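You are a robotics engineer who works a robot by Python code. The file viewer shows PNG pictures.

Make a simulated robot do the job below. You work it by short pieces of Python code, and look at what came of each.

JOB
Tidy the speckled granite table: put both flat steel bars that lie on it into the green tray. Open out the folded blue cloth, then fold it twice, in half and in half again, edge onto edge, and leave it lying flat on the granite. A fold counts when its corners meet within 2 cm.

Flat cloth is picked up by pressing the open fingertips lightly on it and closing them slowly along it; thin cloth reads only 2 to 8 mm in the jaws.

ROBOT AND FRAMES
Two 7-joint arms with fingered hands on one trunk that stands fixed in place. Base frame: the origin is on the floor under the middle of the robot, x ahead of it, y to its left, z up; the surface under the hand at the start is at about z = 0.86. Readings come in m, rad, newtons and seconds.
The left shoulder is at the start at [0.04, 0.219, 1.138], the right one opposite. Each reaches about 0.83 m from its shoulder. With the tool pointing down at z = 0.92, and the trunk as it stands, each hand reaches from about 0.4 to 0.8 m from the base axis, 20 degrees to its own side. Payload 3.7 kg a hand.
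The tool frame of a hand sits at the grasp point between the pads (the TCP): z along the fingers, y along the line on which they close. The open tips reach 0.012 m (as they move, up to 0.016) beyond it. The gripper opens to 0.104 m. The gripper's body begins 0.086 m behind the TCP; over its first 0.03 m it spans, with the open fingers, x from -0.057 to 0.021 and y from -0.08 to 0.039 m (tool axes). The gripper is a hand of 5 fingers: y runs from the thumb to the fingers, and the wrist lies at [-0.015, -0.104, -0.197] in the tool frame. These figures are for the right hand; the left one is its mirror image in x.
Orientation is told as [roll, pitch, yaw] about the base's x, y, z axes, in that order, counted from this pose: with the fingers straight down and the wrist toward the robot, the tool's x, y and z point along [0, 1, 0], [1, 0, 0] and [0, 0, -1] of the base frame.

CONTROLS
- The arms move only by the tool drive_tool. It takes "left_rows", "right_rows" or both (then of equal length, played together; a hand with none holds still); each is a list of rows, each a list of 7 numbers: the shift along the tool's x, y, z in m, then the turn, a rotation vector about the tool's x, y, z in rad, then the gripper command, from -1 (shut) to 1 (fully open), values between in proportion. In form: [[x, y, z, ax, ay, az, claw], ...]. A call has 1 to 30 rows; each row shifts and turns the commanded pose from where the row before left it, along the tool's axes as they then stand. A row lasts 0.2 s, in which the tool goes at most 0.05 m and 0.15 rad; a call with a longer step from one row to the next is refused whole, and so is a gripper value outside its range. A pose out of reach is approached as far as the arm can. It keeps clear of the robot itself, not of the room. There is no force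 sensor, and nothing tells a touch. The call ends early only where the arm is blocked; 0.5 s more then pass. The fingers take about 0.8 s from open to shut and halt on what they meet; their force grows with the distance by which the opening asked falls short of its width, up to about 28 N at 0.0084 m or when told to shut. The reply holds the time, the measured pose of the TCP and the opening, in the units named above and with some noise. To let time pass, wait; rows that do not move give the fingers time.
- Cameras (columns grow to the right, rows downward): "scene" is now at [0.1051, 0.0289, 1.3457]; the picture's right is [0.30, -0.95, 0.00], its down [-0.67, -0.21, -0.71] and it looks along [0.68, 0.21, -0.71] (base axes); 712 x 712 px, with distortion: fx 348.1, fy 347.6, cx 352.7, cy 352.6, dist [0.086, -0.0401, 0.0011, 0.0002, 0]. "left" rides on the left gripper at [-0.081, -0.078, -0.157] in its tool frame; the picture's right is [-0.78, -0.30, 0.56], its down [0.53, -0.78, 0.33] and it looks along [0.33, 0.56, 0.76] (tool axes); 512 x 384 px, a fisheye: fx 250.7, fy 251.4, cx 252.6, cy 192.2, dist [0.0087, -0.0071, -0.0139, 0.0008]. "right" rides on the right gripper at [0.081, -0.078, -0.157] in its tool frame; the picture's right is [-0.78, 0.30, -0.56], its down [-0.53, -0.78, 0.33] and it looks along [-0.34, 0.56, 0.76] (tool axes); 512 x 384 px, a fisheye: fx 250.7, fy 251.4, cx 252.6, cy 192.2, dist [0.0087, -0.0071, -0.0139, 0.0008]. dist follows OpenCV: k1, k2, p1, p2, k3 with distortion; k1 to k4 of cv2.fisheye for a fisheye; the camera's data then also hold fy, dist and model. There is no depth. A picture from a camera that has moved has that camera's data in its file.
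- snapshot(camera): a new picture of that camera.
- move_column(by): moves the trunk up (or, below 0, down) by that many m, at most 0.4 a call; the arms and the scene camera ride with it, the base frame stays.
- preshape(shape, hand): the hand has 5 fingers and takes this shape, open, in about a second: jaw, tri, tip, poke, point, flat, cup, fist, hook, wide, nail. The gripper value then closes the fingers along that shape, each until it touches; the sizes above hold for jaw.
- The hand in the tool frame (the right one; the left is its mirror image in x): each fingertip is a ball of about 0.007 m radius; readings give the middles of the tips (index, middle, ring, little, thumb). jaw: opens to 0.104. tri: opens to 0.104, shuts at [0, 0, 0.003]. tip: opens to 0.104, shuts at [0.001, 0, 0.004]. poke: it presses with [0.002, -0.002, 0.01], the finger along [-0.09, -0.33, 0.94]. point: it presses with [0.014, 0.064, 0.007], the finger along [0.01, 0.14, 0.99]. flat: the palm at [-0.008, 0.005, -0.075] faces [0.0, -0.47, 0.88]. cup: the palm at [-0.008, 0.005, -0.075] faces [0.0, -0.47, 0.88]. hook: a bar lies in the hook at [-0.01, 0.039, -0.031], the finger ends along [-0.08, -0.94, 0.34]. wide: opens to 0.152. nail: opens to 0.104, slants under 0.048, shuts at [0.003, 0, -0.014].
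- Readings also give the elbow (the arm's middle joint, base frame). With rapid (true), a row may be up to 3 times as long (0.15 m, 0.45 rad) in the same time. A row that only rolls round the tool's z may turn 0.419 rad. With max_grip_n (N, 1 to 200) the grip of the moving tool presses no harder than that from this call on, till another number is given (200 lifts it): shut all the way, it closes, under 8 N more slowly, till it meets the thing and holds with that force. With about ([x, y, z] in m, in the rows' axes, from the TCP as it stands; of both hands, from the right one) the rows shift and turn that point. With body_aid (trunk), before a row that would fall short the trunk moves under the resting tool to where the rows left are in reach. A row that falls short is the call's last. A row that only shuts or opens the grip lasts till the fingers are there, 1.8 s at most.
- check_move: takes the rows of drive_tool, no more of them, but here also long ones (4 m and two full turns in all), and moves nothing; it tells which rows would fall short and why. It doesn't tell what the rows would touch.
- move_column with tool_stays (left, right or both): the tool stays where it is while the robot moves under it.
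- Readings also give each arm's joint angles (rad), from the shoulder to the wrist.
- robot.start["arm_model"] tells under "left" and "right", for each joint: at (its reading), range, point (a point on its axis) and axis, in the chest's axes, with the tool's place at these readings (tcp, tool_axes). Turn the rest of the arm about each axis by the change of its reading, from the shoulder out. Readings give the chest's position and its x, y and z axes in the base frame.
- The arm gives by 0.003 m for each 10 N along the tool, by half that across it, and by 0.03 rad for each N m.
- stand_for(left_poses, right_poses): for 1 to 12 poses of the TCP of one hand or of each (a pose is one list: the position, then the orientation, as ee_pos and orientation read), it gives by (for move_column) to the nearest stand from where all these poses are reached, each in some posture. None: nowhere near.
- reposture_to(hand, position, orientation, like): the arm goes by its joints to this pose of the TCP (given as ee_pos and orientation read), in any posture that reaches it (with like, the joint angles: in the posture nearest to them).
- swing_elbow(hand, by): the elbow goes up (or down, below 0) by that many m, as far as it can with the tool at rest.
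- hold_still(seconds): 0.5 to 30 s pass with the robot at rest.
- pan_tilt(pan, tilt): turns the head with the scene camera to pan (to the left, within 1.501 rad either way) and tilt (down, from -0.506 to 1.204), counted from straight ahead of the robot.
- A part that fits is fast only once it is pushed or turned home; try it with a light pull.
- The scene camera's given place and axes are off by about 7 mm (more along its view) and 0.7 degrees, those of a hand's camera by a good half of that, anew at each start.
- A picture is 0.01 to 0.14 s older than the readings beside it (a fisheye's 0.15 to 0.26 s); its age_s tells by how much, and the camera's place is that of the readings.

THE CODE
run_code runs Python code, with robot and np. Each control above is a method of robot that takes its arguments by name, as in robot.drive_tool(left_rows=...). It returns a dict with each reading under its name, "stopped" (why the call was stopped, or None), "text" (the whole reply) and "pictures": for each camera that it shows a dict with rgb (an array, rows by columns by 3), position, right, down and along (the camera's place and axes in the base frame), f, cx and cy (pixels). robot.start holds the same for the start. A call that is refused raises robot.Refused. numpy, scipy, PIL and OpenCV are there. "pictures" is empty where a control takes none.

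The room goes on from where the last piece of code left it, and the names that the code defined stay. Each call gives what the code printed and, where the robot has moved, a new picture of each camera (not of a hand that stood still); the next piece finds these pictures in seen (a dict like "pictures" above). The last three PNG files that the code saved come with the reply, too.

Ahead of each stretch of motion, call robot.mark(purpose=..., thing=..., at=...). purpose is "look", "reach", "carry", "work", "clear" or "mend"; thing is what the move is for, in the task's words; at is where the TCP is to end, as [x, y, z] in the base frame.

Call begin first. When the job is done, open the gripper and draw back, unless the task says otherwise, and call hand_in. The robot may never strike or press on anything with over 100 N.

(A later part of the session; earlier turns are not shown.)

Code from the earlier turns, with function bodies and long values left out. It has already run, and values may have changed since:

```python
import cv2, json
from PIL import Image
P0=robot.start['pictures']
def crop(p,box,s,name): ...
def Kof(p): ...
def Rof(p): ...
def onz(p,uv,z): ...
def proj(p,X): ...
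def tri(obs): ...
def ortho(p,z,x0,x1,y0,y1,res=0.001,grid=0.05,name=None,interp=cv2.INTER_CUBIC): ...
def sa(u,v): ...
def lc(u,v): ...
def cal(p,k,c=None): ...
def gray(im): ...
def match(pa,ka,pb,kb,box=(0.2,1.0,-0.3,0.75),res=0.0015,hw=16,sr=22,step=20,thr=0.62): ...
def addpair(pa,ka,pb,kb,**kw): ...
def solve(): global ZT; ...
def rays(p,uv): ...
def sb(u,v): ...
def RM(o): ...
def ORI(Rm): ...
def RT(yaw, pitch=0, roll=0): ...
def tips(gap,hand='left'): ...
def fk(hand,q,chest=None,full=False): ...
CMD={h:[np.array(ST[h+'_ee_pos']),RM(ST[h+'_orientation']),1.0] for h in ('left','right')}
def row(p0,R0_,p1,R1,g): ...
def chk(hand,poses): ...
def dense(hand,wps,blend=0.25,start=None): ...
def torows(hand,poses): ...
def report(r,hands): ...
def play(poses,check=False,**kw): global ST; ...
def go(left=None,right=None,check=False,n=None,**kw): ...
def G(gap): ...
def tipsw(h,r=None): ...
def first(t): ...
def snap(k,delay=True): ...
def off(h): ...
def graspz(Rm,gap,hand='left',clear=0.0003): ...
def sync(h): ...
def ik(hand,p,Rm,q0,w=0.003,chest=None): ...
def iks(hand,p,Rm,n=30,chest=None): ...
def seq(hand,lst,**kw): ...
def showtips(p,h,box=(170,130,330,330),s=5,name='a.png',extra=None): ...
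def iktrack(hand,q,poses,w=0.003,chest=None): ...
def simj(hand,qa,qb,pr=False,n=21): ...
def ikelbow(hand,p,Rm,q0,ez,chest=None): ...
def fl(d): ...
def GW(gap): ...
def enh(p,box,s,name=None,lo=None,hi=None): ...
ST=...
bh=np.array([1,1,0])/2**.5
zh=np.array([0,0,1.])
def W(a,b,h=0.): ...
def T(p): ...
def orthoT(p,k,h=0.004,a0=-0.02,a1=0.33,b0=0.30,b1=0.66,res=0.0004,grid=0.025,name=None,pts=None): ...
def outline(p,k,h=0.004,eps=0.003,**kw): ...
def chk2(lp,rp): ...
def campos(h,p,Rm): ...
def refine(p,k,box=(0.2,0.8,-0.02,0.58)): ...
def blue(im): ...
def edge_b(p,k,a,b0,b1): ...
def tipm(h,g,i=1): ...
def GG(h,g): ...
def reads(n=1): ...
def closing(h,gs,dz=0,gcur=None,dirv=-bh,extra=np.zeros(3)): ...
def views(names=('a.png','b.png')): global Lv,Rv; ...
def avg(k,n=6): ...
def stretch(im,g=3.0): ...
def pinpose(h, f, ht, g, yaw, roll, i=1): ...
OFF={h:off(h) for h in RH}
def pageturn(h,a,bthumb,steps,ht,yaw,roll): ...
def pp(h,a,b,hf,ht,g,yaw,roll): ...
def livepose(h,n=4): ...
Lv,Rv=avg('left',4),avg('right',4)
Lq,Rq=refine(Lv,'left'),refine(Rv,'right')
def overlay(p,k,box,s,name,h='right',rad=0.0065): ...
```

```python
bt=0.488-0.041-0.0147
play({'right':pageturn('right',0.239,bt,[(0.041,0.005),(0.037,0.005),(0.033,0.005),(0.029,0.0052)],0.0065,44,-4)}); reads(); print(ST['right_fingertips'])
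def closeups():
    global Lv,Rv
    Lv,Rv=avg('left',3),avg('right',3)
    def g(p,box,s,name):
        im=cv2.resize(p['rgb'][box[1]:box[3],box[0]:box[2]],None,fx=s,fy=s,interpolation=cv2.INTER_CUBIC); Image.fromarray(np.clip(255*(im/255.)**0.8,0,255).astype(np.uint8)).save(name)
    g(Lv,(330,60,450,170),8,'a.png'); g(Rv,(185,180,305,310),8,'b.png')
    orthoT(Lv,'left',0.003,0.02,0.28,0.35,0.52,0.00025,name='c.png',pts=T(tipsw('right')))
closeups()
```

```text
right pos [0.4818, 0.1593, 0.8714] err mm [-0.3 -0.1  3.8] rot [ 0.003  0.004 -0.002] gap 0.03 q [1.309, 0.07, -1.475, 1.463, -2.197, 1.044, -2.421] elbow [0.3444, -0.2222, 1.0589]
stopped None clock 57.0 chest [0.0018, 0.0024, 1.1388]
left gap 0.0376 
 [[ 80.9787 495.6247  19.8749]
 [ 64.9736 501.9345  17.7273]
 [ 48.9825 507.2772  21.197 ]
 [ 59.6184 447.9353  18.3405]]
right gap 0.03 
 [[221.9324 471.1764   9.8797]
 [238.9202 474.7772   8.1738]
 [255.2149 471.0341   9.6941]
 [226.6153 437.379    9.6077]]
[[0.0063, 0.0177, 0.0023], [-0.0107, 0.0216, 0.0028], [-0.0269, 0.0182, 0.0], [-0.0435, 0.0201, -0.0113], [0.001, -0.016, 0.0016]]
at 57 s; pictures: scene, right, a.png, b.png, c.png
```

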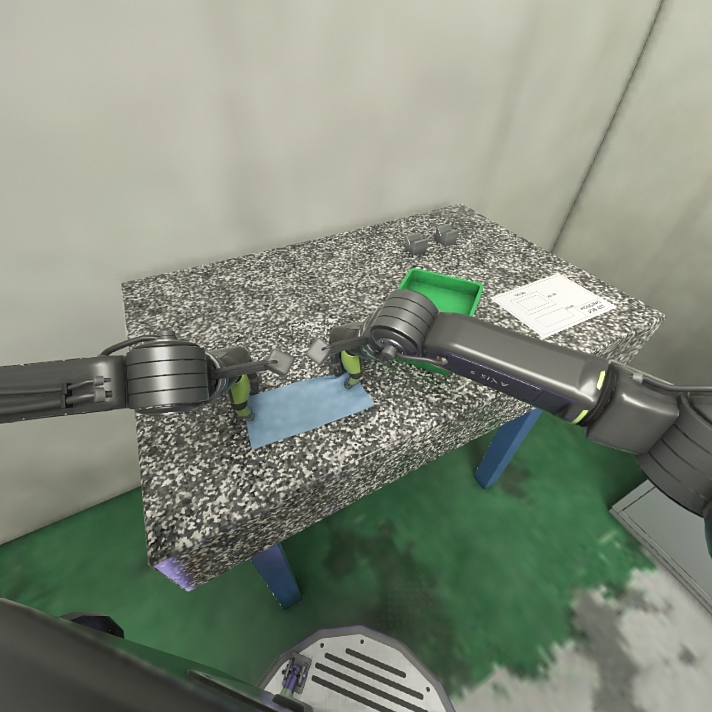

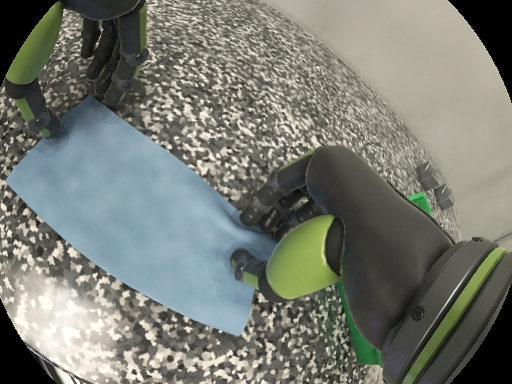

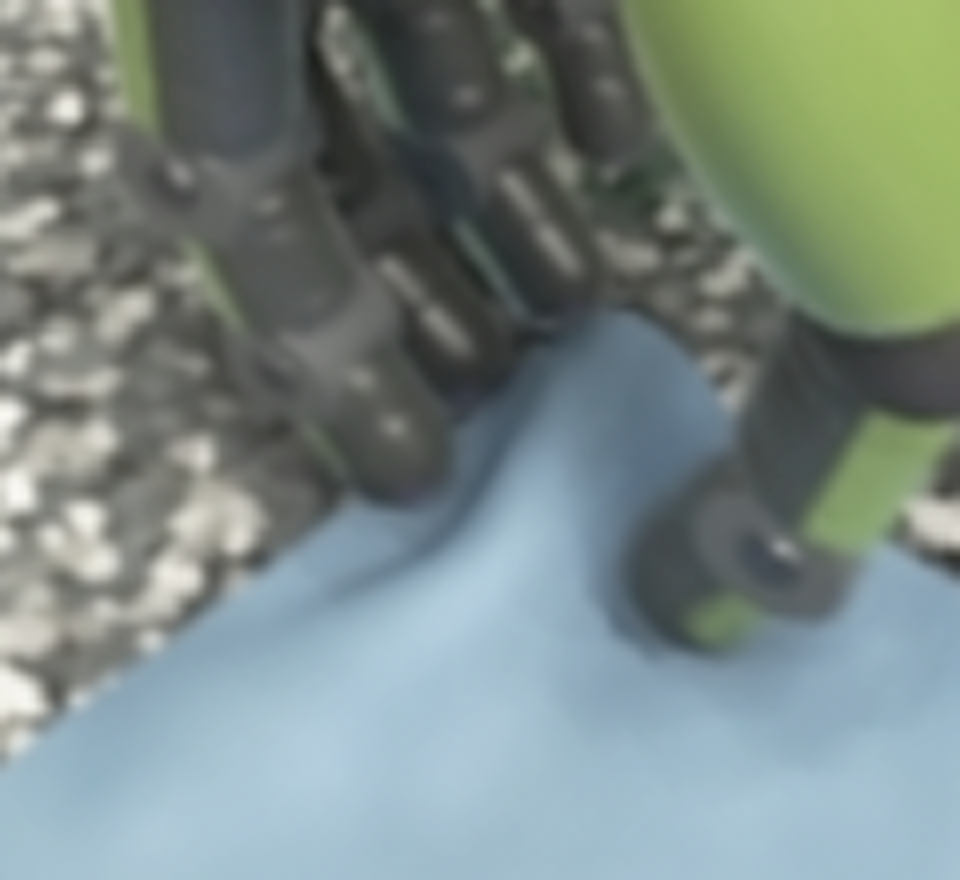

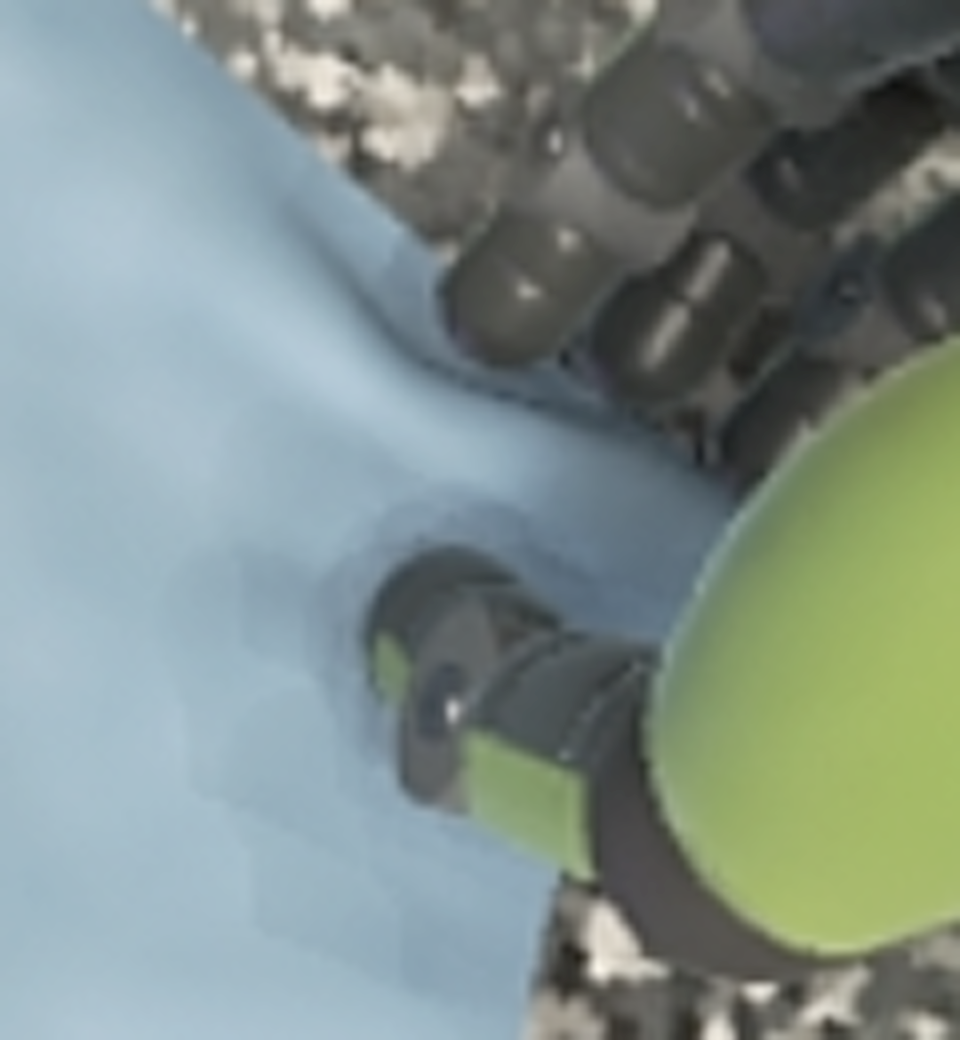

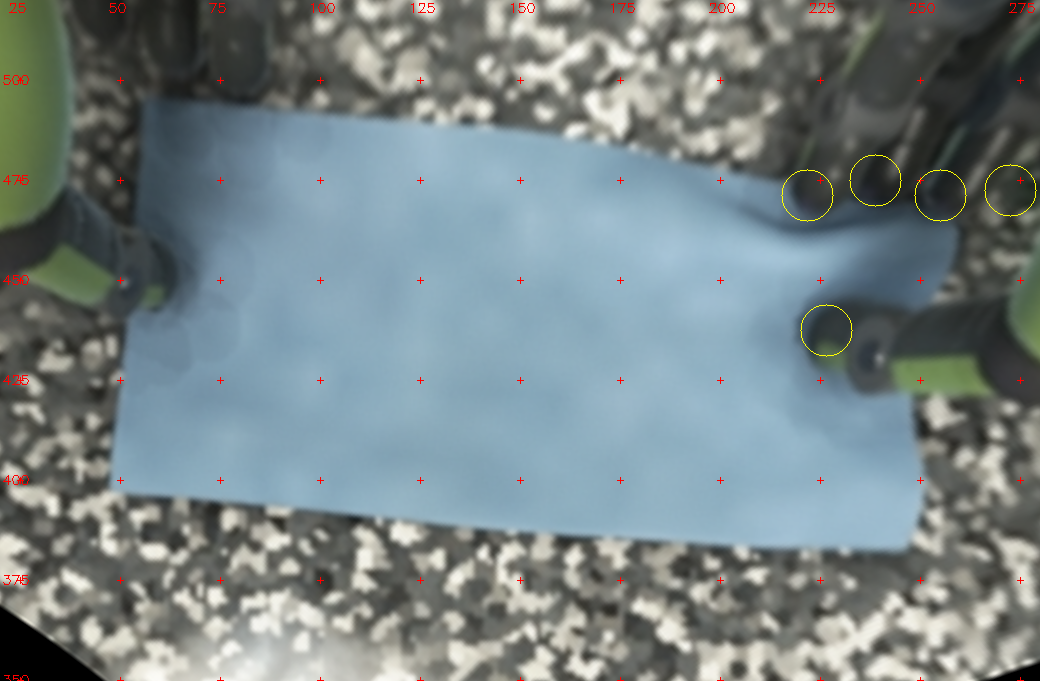

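```python
play({'right':pageturn('right',0.239,bt,[(0.029,0.008),(0.025,0.0105),(0.025,0.0135)],0.0068,44,-4)}); reads(); print(ST['right_fingertips'])
closeups()
```

```text
right pos [0.4808, 0.1579, 0.8752] err mm [0.5 0.2 3.4] rot [0.005 0.001 0.003] gap 0.0234 q [1.234, 0.171, -1.48, 1.637, -2.468, 0.929, -2.272] elbow [0.3391, -0.2523, 1.0384]
stopped None clock 58.4 chest [0.002, 0.0026, 1.1389]
left gap 0.0376 
 [[ 81.0494 495.8368  19.7749]
 [ 65.0443 502.1466  17.6273]
 [ 49.0532 507.4893  21.097 ]
 [ 59.6891 448.1474  18.2405]]
right gap 0.0234 
 [[222.4611 470.2669  16.1528]
 [239.5995 472.0733  14.703 ]
 [255.0665 468.47    17.801 ]
 [227.8346 435.8797   9.6066]]
[[0.0059, 0.0183, 0.0036], [-0.0113, 0.02, 0.0042], [-0.0265, 0.0174, -0.0007], [-0.0426, 0.019, -0.0122], [0.0001, -0.0166, 0.002]]
at 58 s; pictures: scene, right, a.png, b.png, c.png
```

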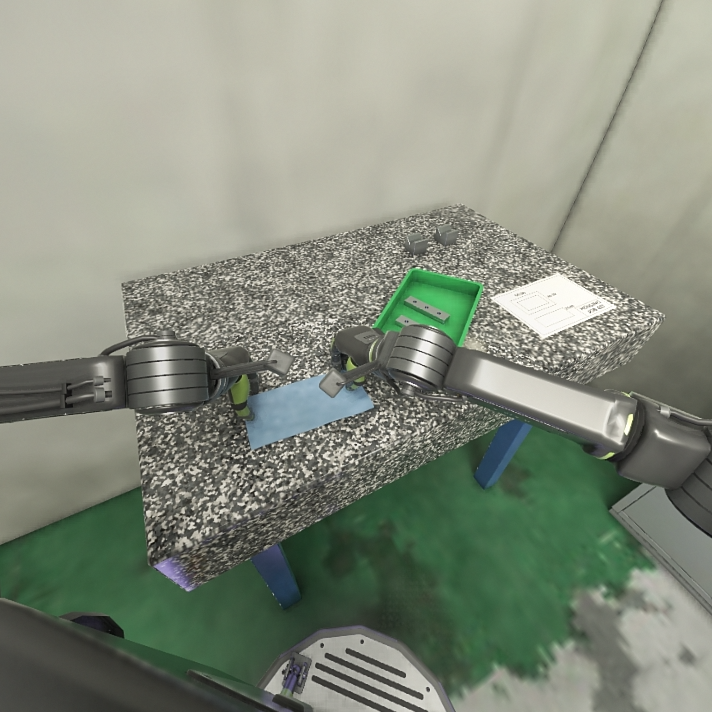

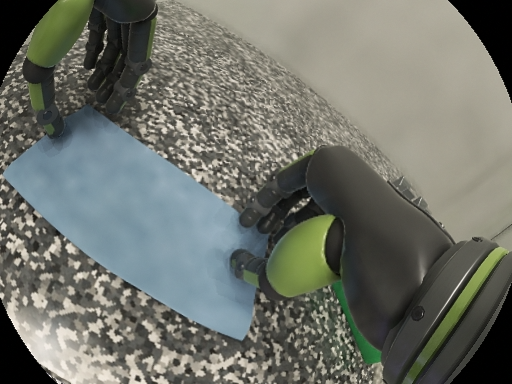

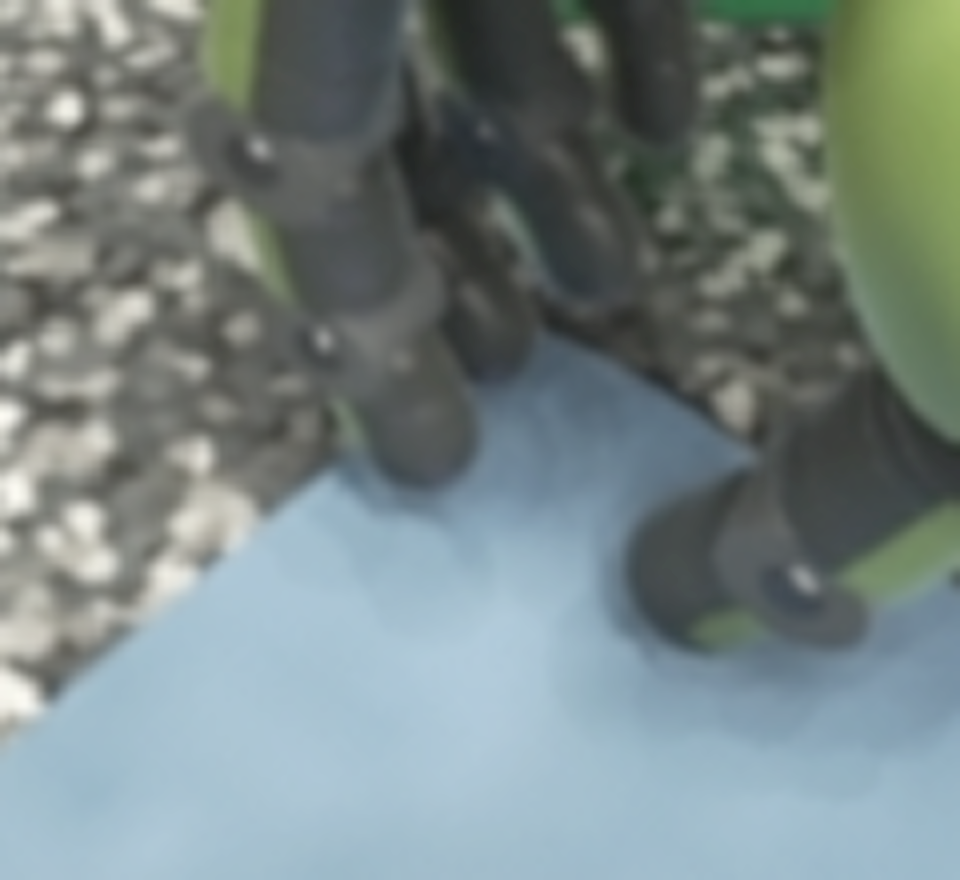

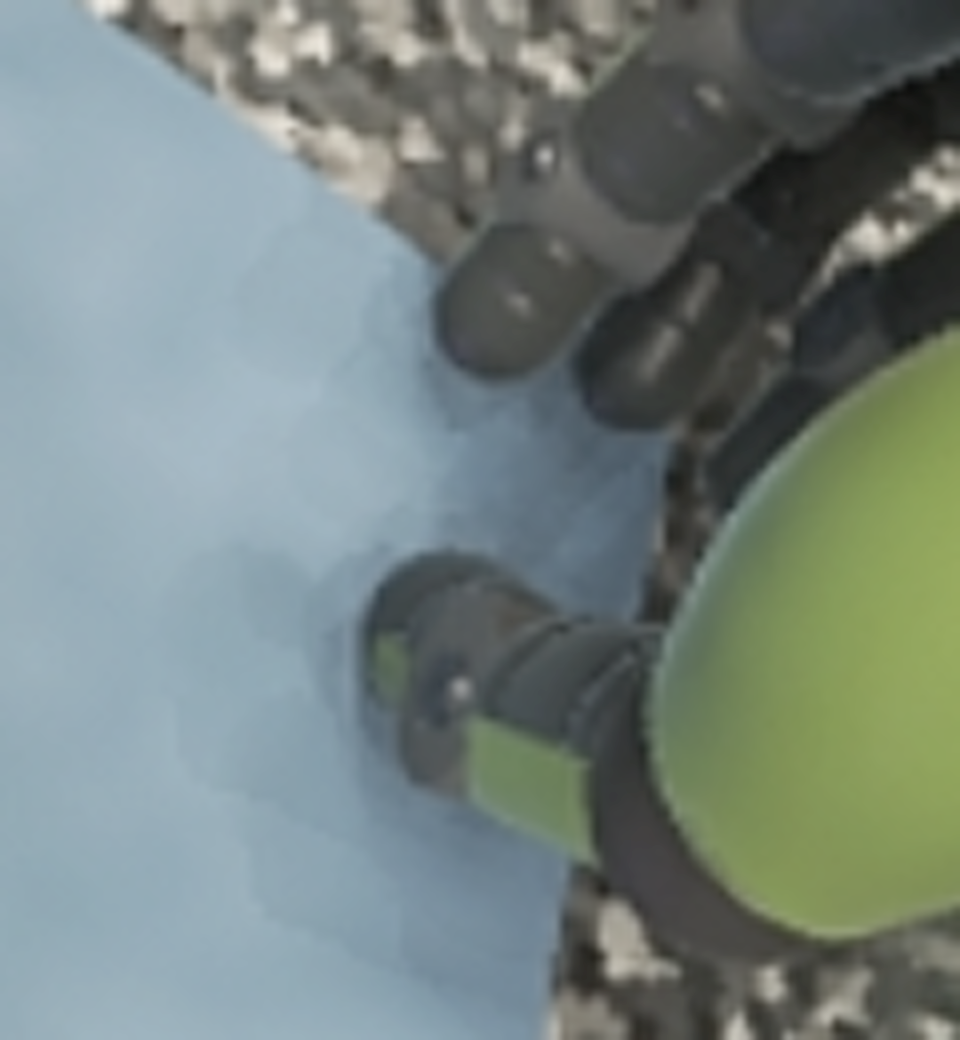

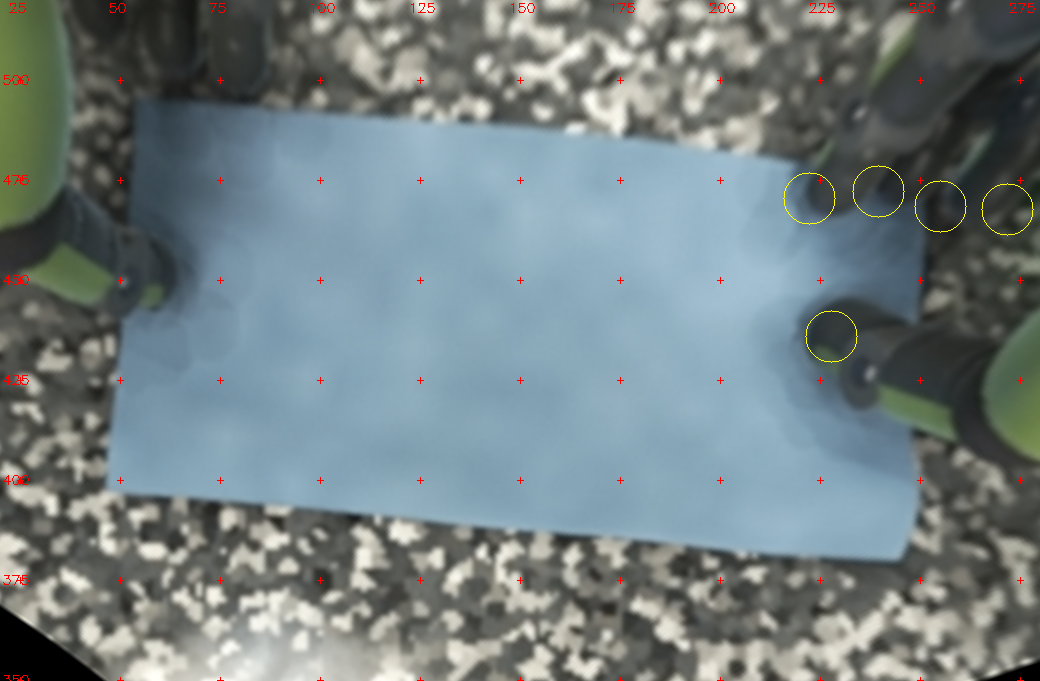

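```python
play({'right':pageturn('right',0.239,bt,[(0.025,0.0105),(0.025,0.0080),(0.025,0.0075),(0.021,0.0075),(0.017,0.0075),(0.013,0.0075)],0.0066,44,-3)}); reads(); print(ST['right_fingertips'])
closeups()
```

```text
right pos [0.478, 0.1537, 0.8714] err mm [1.8 0.2 2.7] rot [ 0.004  0.002 -0.002] gap 0.0221 q [1.286, 0.129, -1.494, 1.578, -2.325, 1.007, -2.328] elbow [0.3448, -0.2395, 1.0505]
stopped None clock 60.2 chest [0.002, 0.0027, 1.1388]
left gap 0.0376 
 [[ 80.908  495.9783  19.7749]
 [ 64.9029 502.288   17.6273]
 [ 48.9117 507.6308  21.097 ]
 [ 59.5477 448.2888  18.2405]]
right gap 0.0221 
 [[223.2462 460.7909  10.2483]
 [241.0421 463.7836   8.8634]
 [256.5652 459.1549  11.7634]
 [227.4477 436.6958  11.0941]]
[[0.0062, 0.0138, 0.0029], [-0.0116, 0.017, 0.0036], [-0.027, 0.013, -0.0006], [-0.0426, 0.0153, -0.0121], [0.0017, -0.01, -0.0006]]
at 60 s; pictures: scene, right, a.png, b.png, c.png
```

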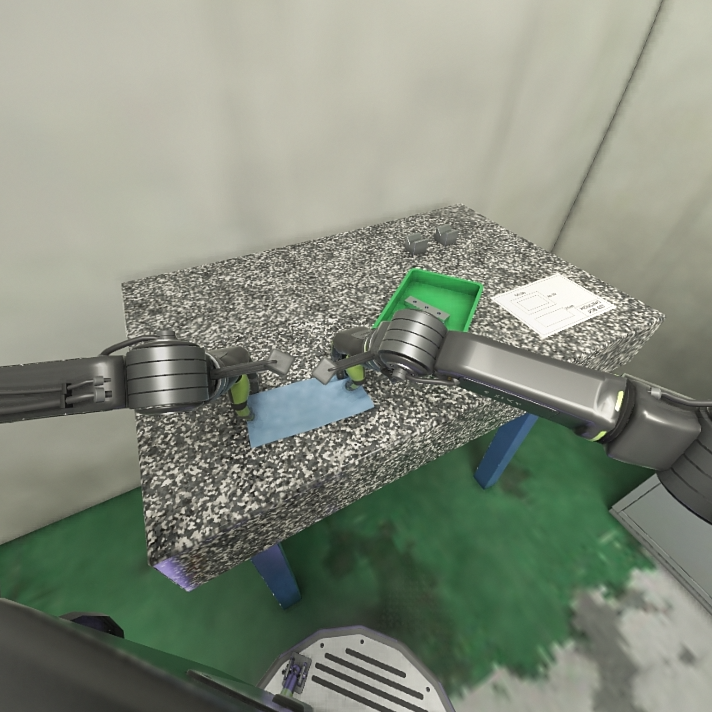

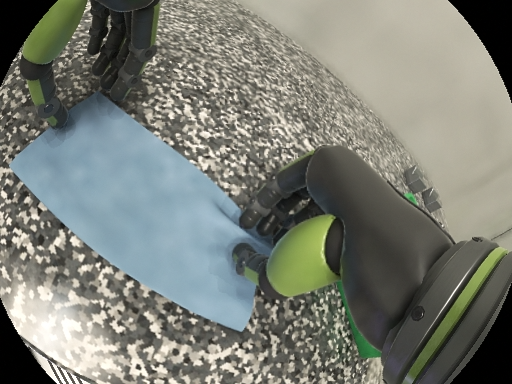

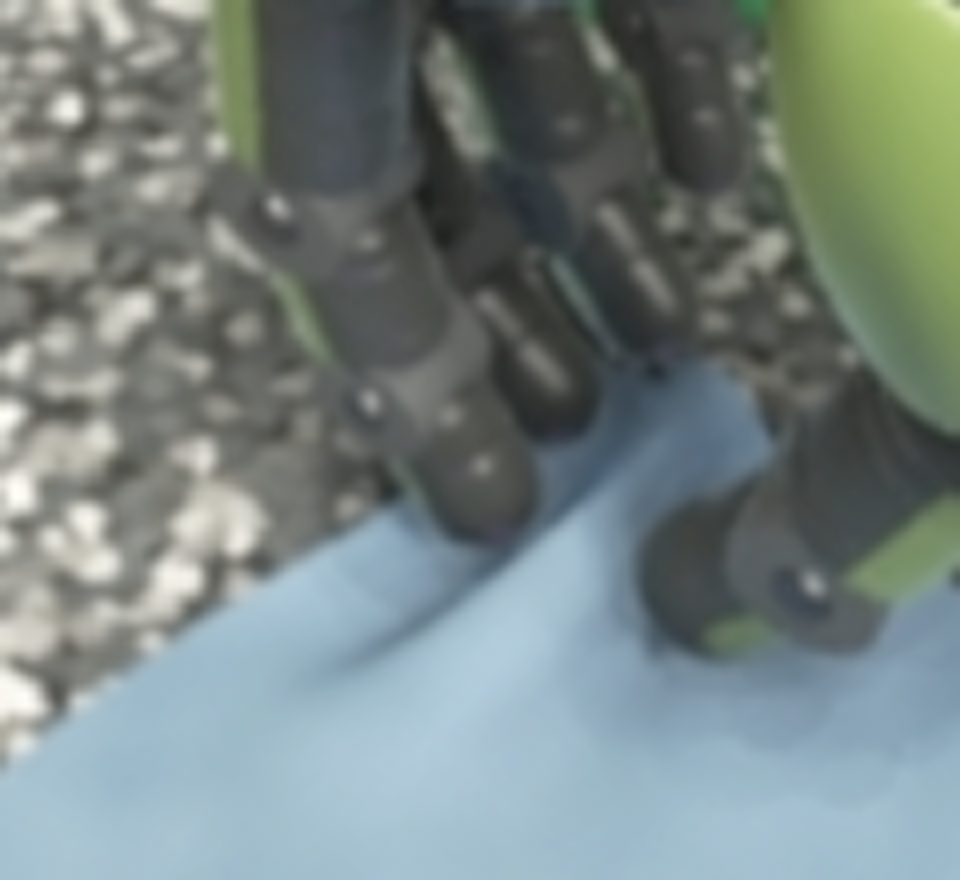

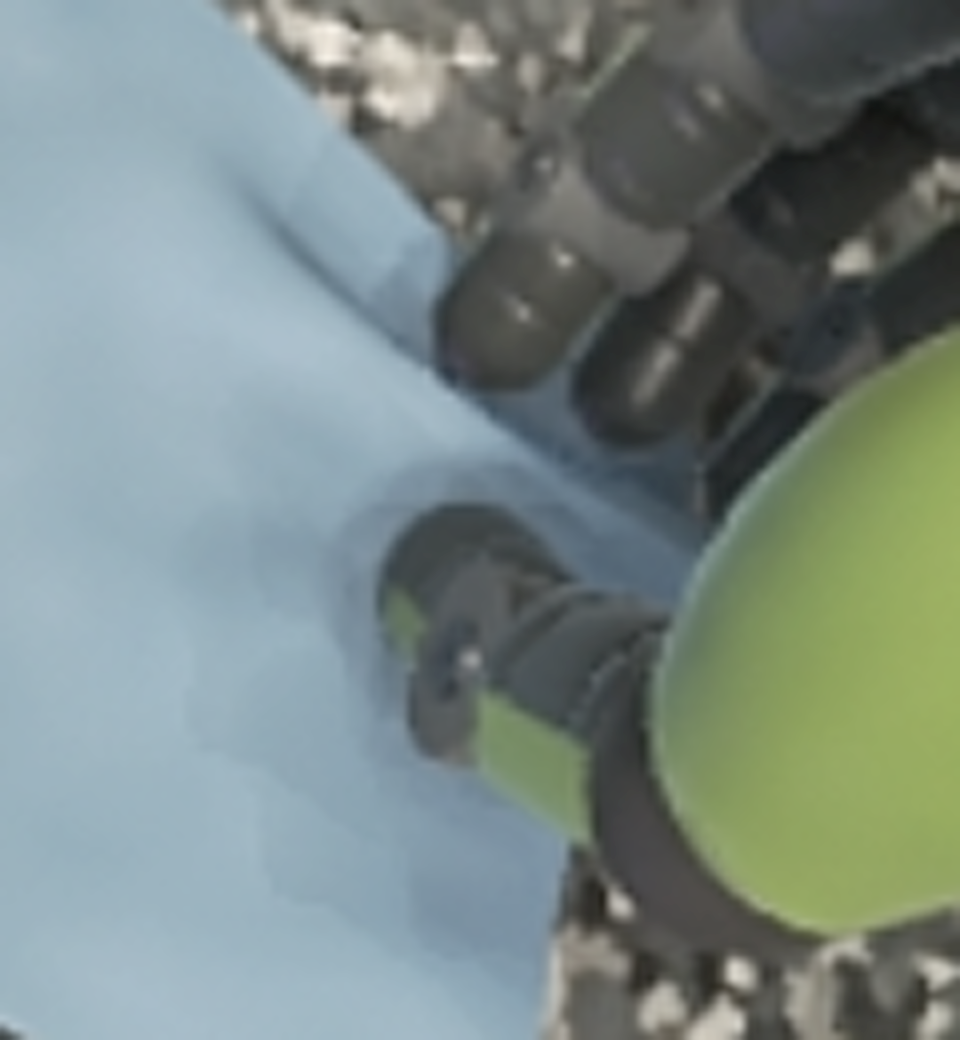

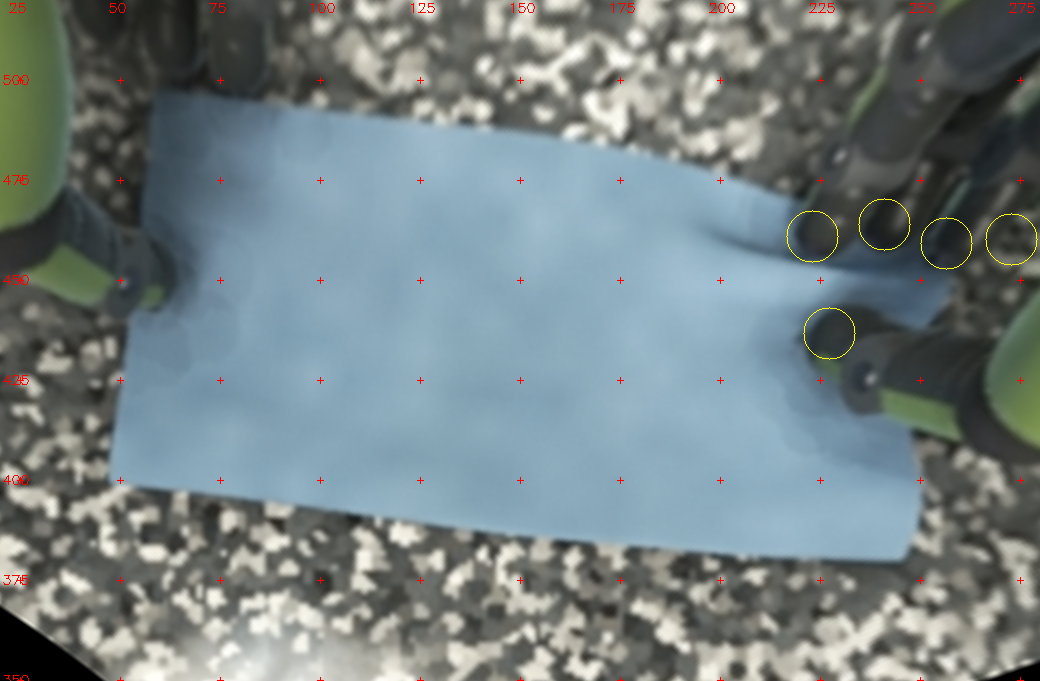

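```python
robot.mark(purpose='work',thing='folded blue cloth: lift it to part the layers',at=[float(v) for v in W(0.215,0.46,0.12)])
p,Rm,g=CMD['right']
seq('right',[(p-0.002*bh,None,G(0.006)),(None,None,-1)],max_grip_n=5); print(ST['right_fingertips'])
RR=RT(44,2,-4)
go(right=[(W(0.232,0.452,0.035)-OFF['right'],RR,None,0.015),(W(0.215,0.46,0.12)-OFF['right'],None,None,0.025)]); print(ST['right_fingertips'])
```

```text
right pos [0.474, 0.1534, 0.8706] err mm [-0.8  1.3  1.9] rot [ 0.003  0.004 -0.002] gap 0.0179 q [1.286, 0.133, -1.496, 1.588, -2.328, 1.011, -2.323] elbow [0.3466, -0.2394, 1.0508]
stopped None clock 61.1 chest [0.0021, 0.0028, 1.1389]
[[0.0057, 0.0128, 0.0029], [-0.0105, 0.0148, 0.0038], [-0.0268, 0.0107, -0.0004], [-0.0427, 0.0131, -0.0127], [0.0014, -0.0092, 0.0007]]
right pos [0.4766, 0.1721, 0.9806] err mm [-0.5 -0.6  2.6] rot [ 0.001 -0.002 -0.003] gap 0.0 q [1.506, 0.033, -1.361, 1.489, -2.044, 1.197, -2.41] elbow [0.3569, -0.2086, 1.1193]
stopped None clock 63.4 chest [0.0024, 0.0013, 1.1342]
[[0.0058, 0.0063, 0.0038], [-0.0111, 0.0041, 0.0045], [-0.0274, 0.0031, 0.0002], [-0.0419, 0.0058, -0.0119], [0.0001, -0.0039, 0.0027]]
at 63 s; pictures: scene, right
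```

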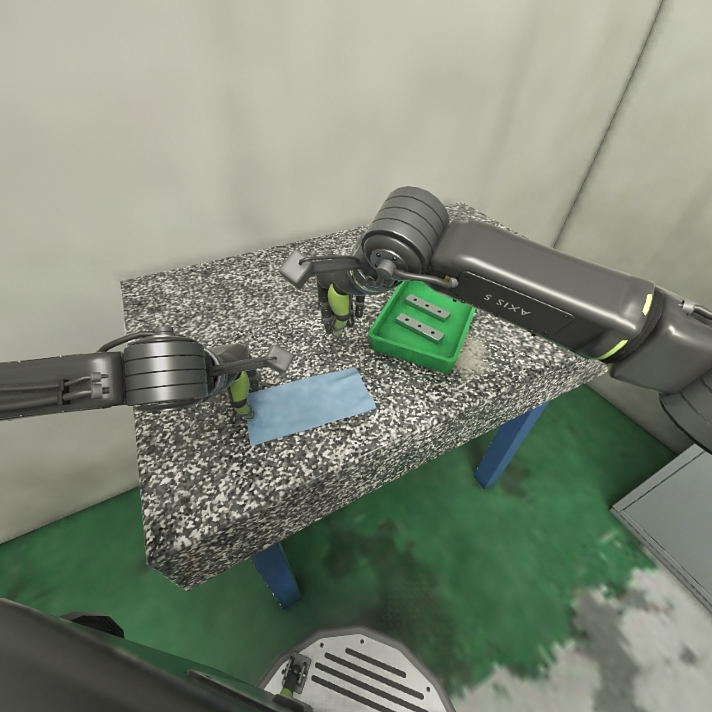

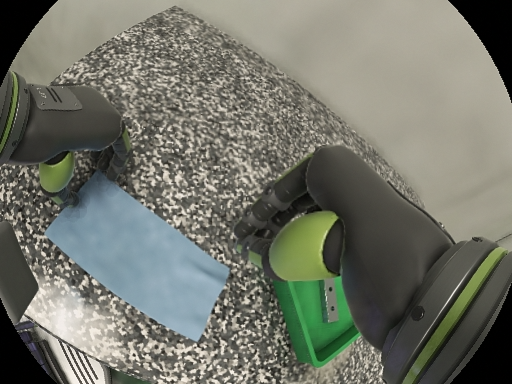

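```python
Lv,Rv,Sv=avg('left'),avg('right'),avg('scene')
def gam(p,box,s,name,g=0.85):
    im=cv2.resize(p['rgb'][box[1]:box[3],box[0]:box[2]],None,fx=s,fy=s,interpolation=cv2.INTER_CUBIC); Image.fromarray(np.clip(255*(im/255.)**g,0,255).astype(np.uint8)).save(name)
gam(Lv,(365,85,485,185),9,'a.png',1.2); gam(Rv,(160,240,250,350),10,'b.png'); orthoT(Lv,'left',0.003,0.02,0.28,0.35,0.52,0.00025,name='c.png');
```

```text
at 63 s; pictures: a.png, b.png, c.png
```

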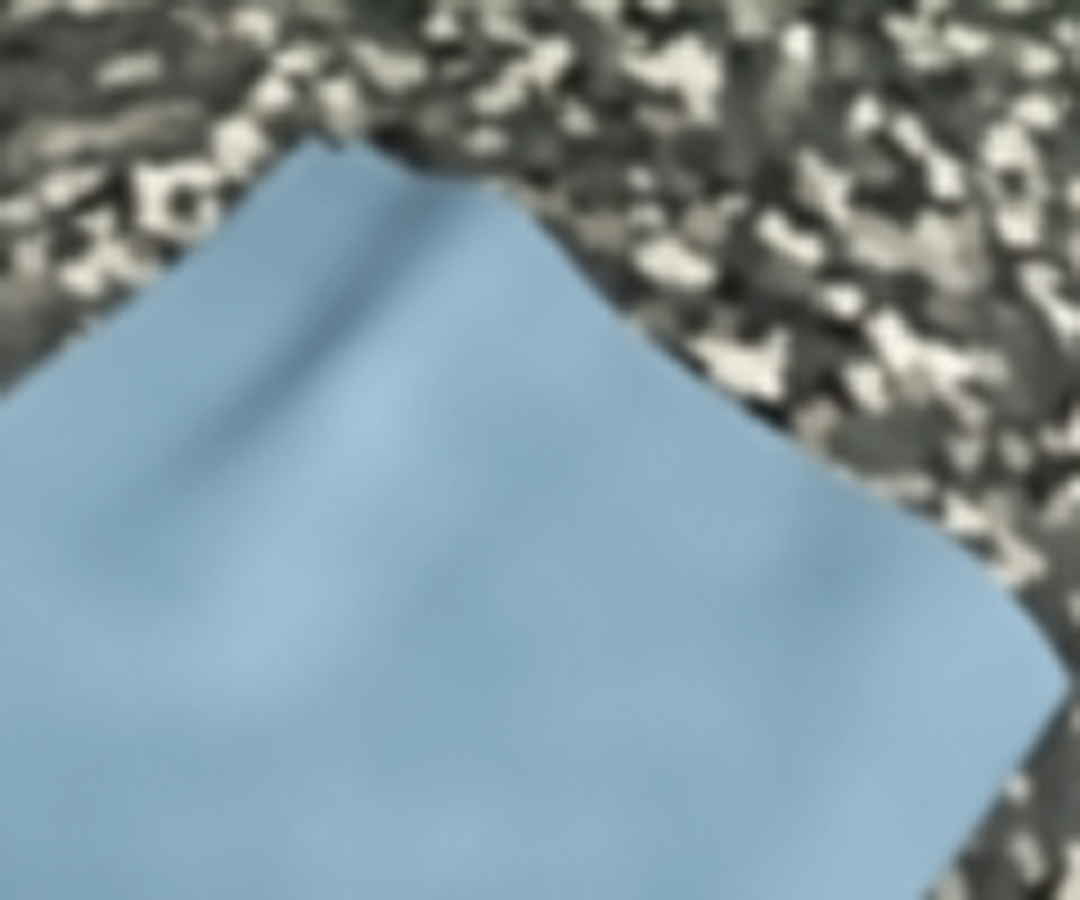

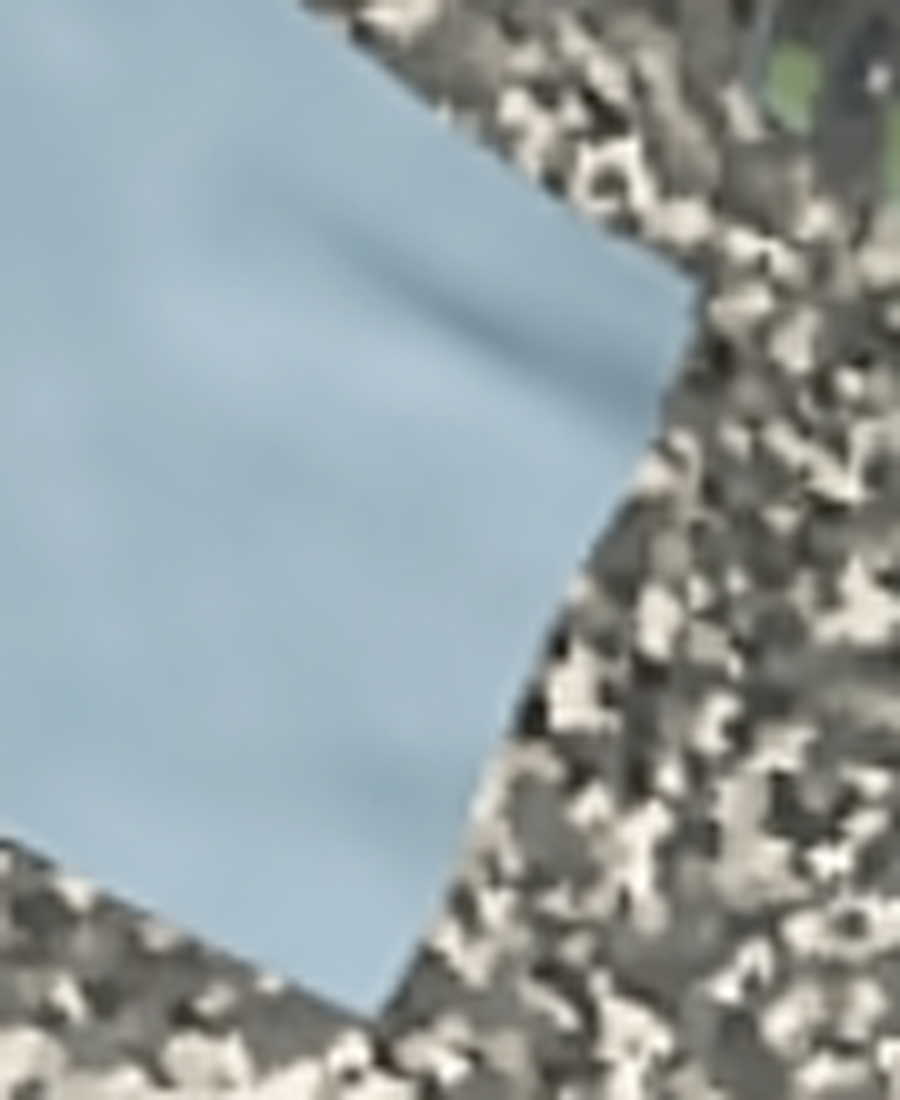

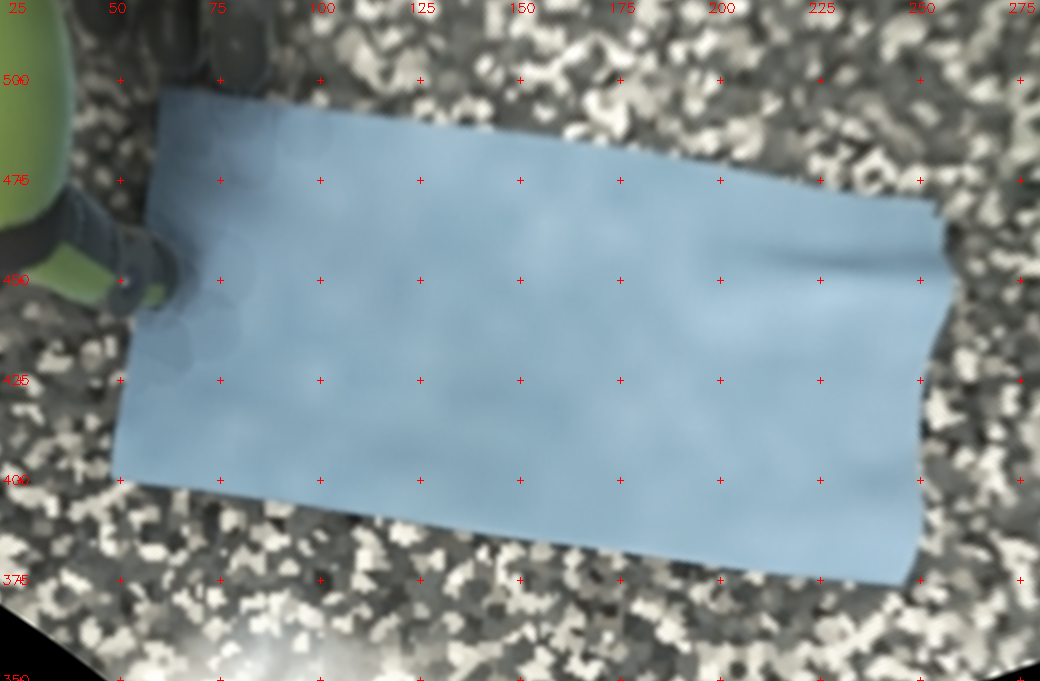

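```python
robot.mark(purpose='mend',thing='folded blue cloth: pinch the top layer alone',at=[float(v) for v in W(0.235,0.452,0.013)])
YR,RO=45,-1.5
ps=pp('right',0.245,0.480,0.0086,0.0082,0.041,YR,RO)
print(np.linalg.norm(campos('left',*CMD['left'][:2])-campos('right',ps[0],ps[1])))
go(right=[(ps[0]+0.035*zh,ps[1],ps[2],0.03),(ps[0]+0.008*zh,None,None,0.015),(ps[0],None,None,0.005)],max_grip_n=12); reads(); print(ST['right_fingertips'])
closeups()
```

```text
0.05330672204540139
right pos [0.4845, 0.1561, 0.8742] err mm [-0.3  2.6  4.3] rot [ 0.005  0.003 -0.   ] gap 0.0404 q [1.344, 0.086, -1.506, 1.496, -2.21, 1.035, -2.409] elbow [0.351, -0.2248, 1.0653]
stopped None clock 65.1 chest [0.0017, 0.0026, 1.1345]
left gap 0.0376 
 [[ 81.1909 495.8368  20.2749]
 [ 65.1857 502.1466  18.1273]
 [ 49.1946 507.4893  21.597 ]
 [ 59.8306 448.1474  18.7405]]
right gap 0.0404 
 [[226.3002 481.3966  11.4371]
 [243.0074 480.7917  11.3804]
 [259.2955 481.7927  13.8995]
 [233.1902 425.0222   9.6296]]
[[0.0058, 0.0283, 0.004], [-0.0109, 0.0277, 0.0035], [-0.0271, 0.0288, 0.0005], [-0.0431, 0.0306, -0.0124], [-0.0011, -0.0281, 0.0035]]
at 65 s; pictures: scene, right, a.png, b.png, c.png
```

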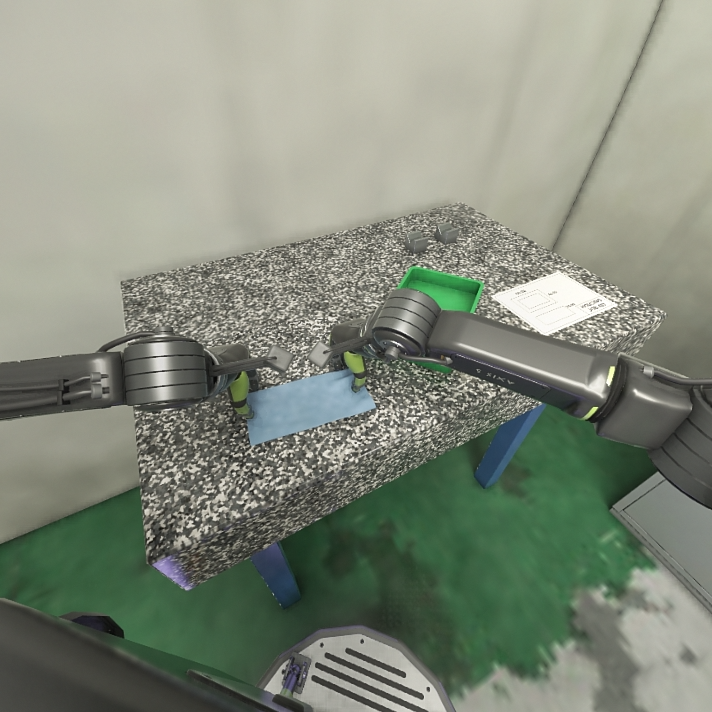

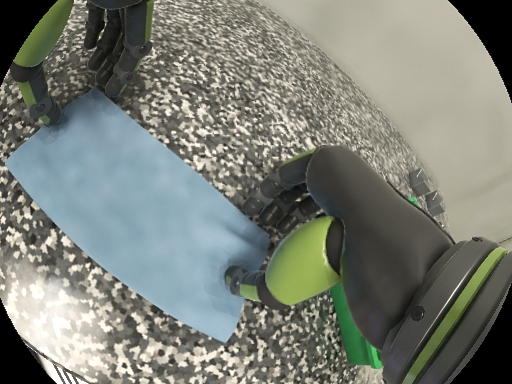

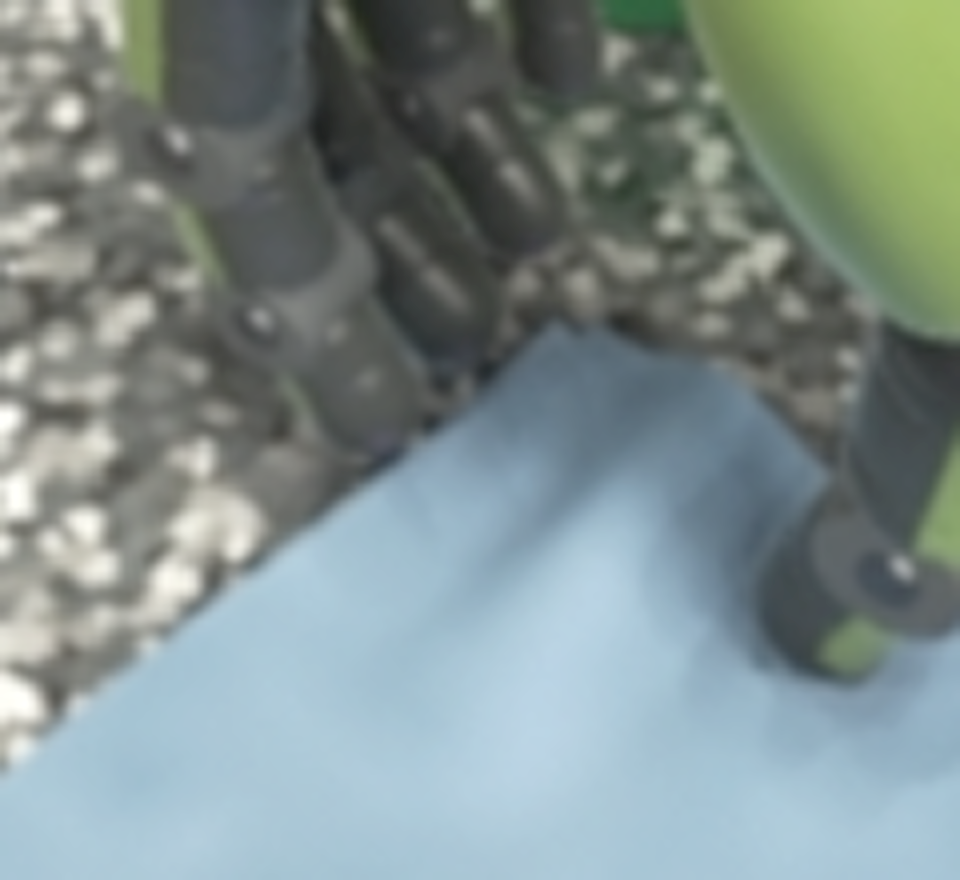

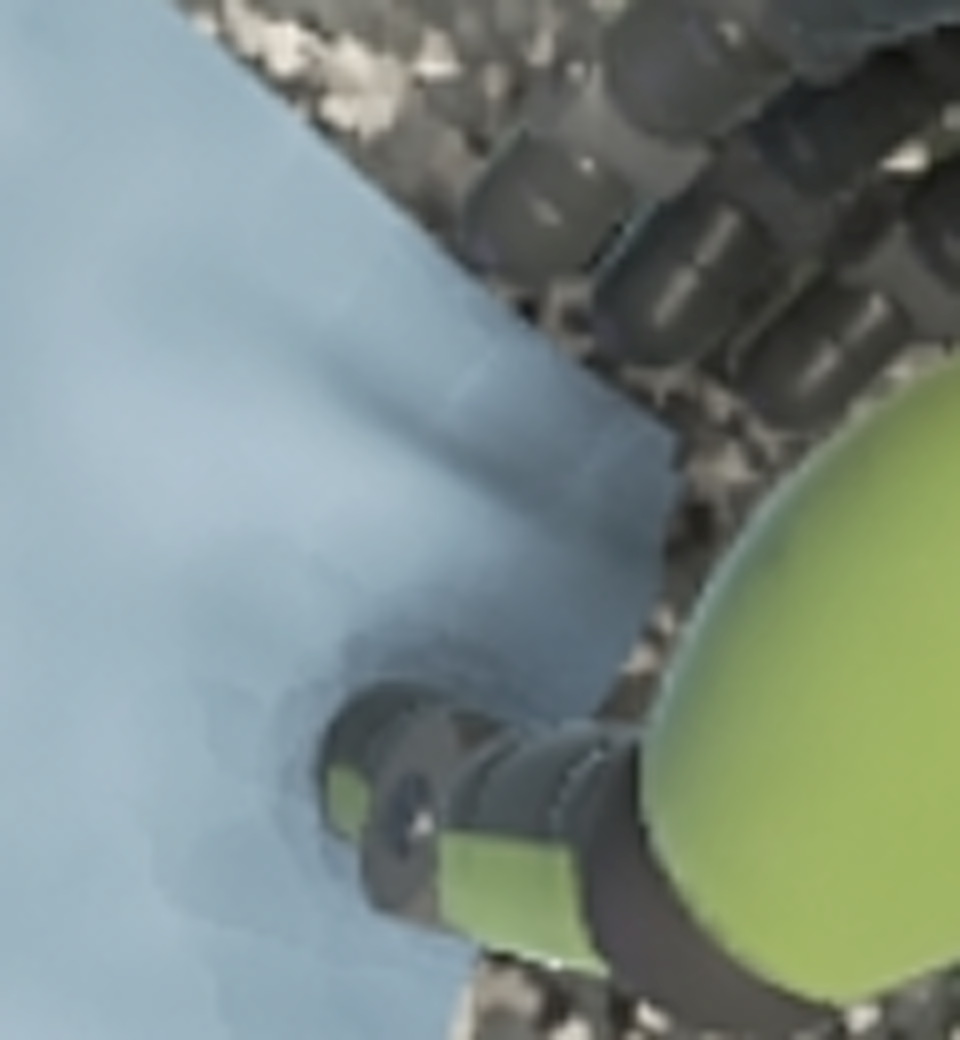

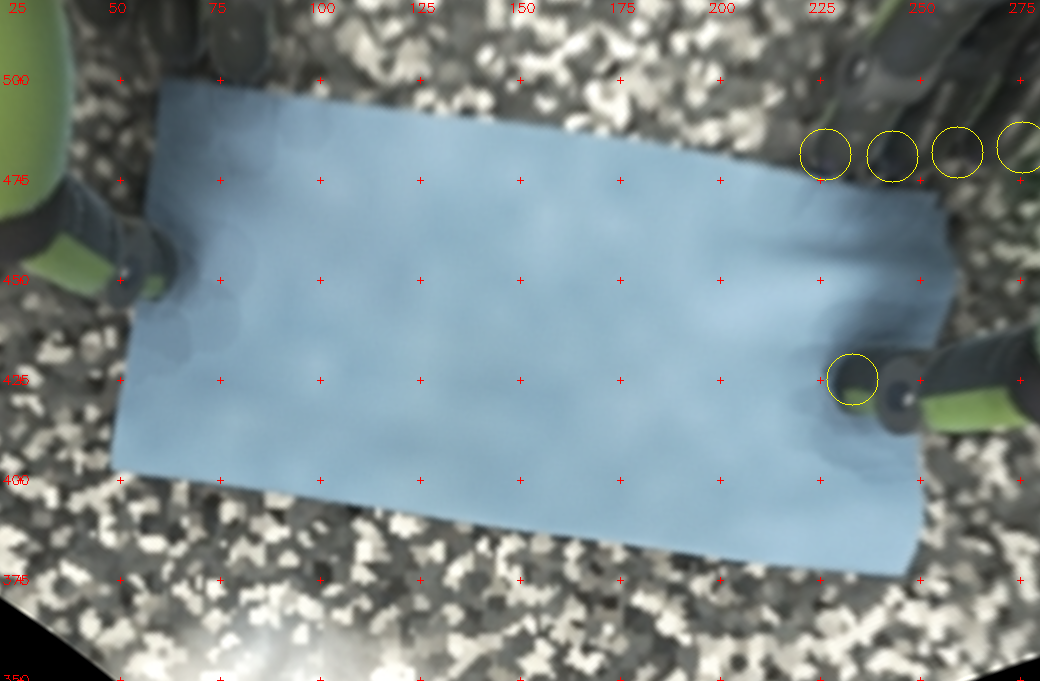

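```python
bt=0.480-0.041-0.0147
play({'right':pageturn('right',0.245,bt,[(0.037,0.0080),(0.037,0.0080)],0.0074,YR,RO)}); reads(); print(ST['right_fingertips'])
```

```text
right pos [0.4838, 0.1542, 0.8748] err mm [0.4 2.2 5.6] rot [0.002 0.001 0.002] gap 0.037 q [1.342, 0.091, -1.508, 1.506, -2.22, 1.031, -2.403] elbow [0.3495, -0.2289, 1.064]
stopped None clock 66.0 chest [0.0019, 0.0029, 1.1345]
left gap 0.0376 
 [[ 81.1201 496.1904  19.9749]
 [ 65.115  502.5002  17.8273]
 [ 49.1239 507.8429  21.297 ]
 [ 59.7598 448.5009  18.4405]]
right gap 0.037 
 [[227.4212 475.9547  12.3205]
 [243.9337 476.3705  12.5752]
 [259.968  477.2502  13.6644]
 [232.1611 427.7134  12.4168]]
[[0.0055, 0.0247, 0.0037], [-0.011, 0.0251, 0.003], [-0.027, 0.026, 0.0015], [-0.0434, 0.0276, -0.0119], [0.0009, -0.0235, 0.0014]]
at 66 s; pictures: scene, right
```

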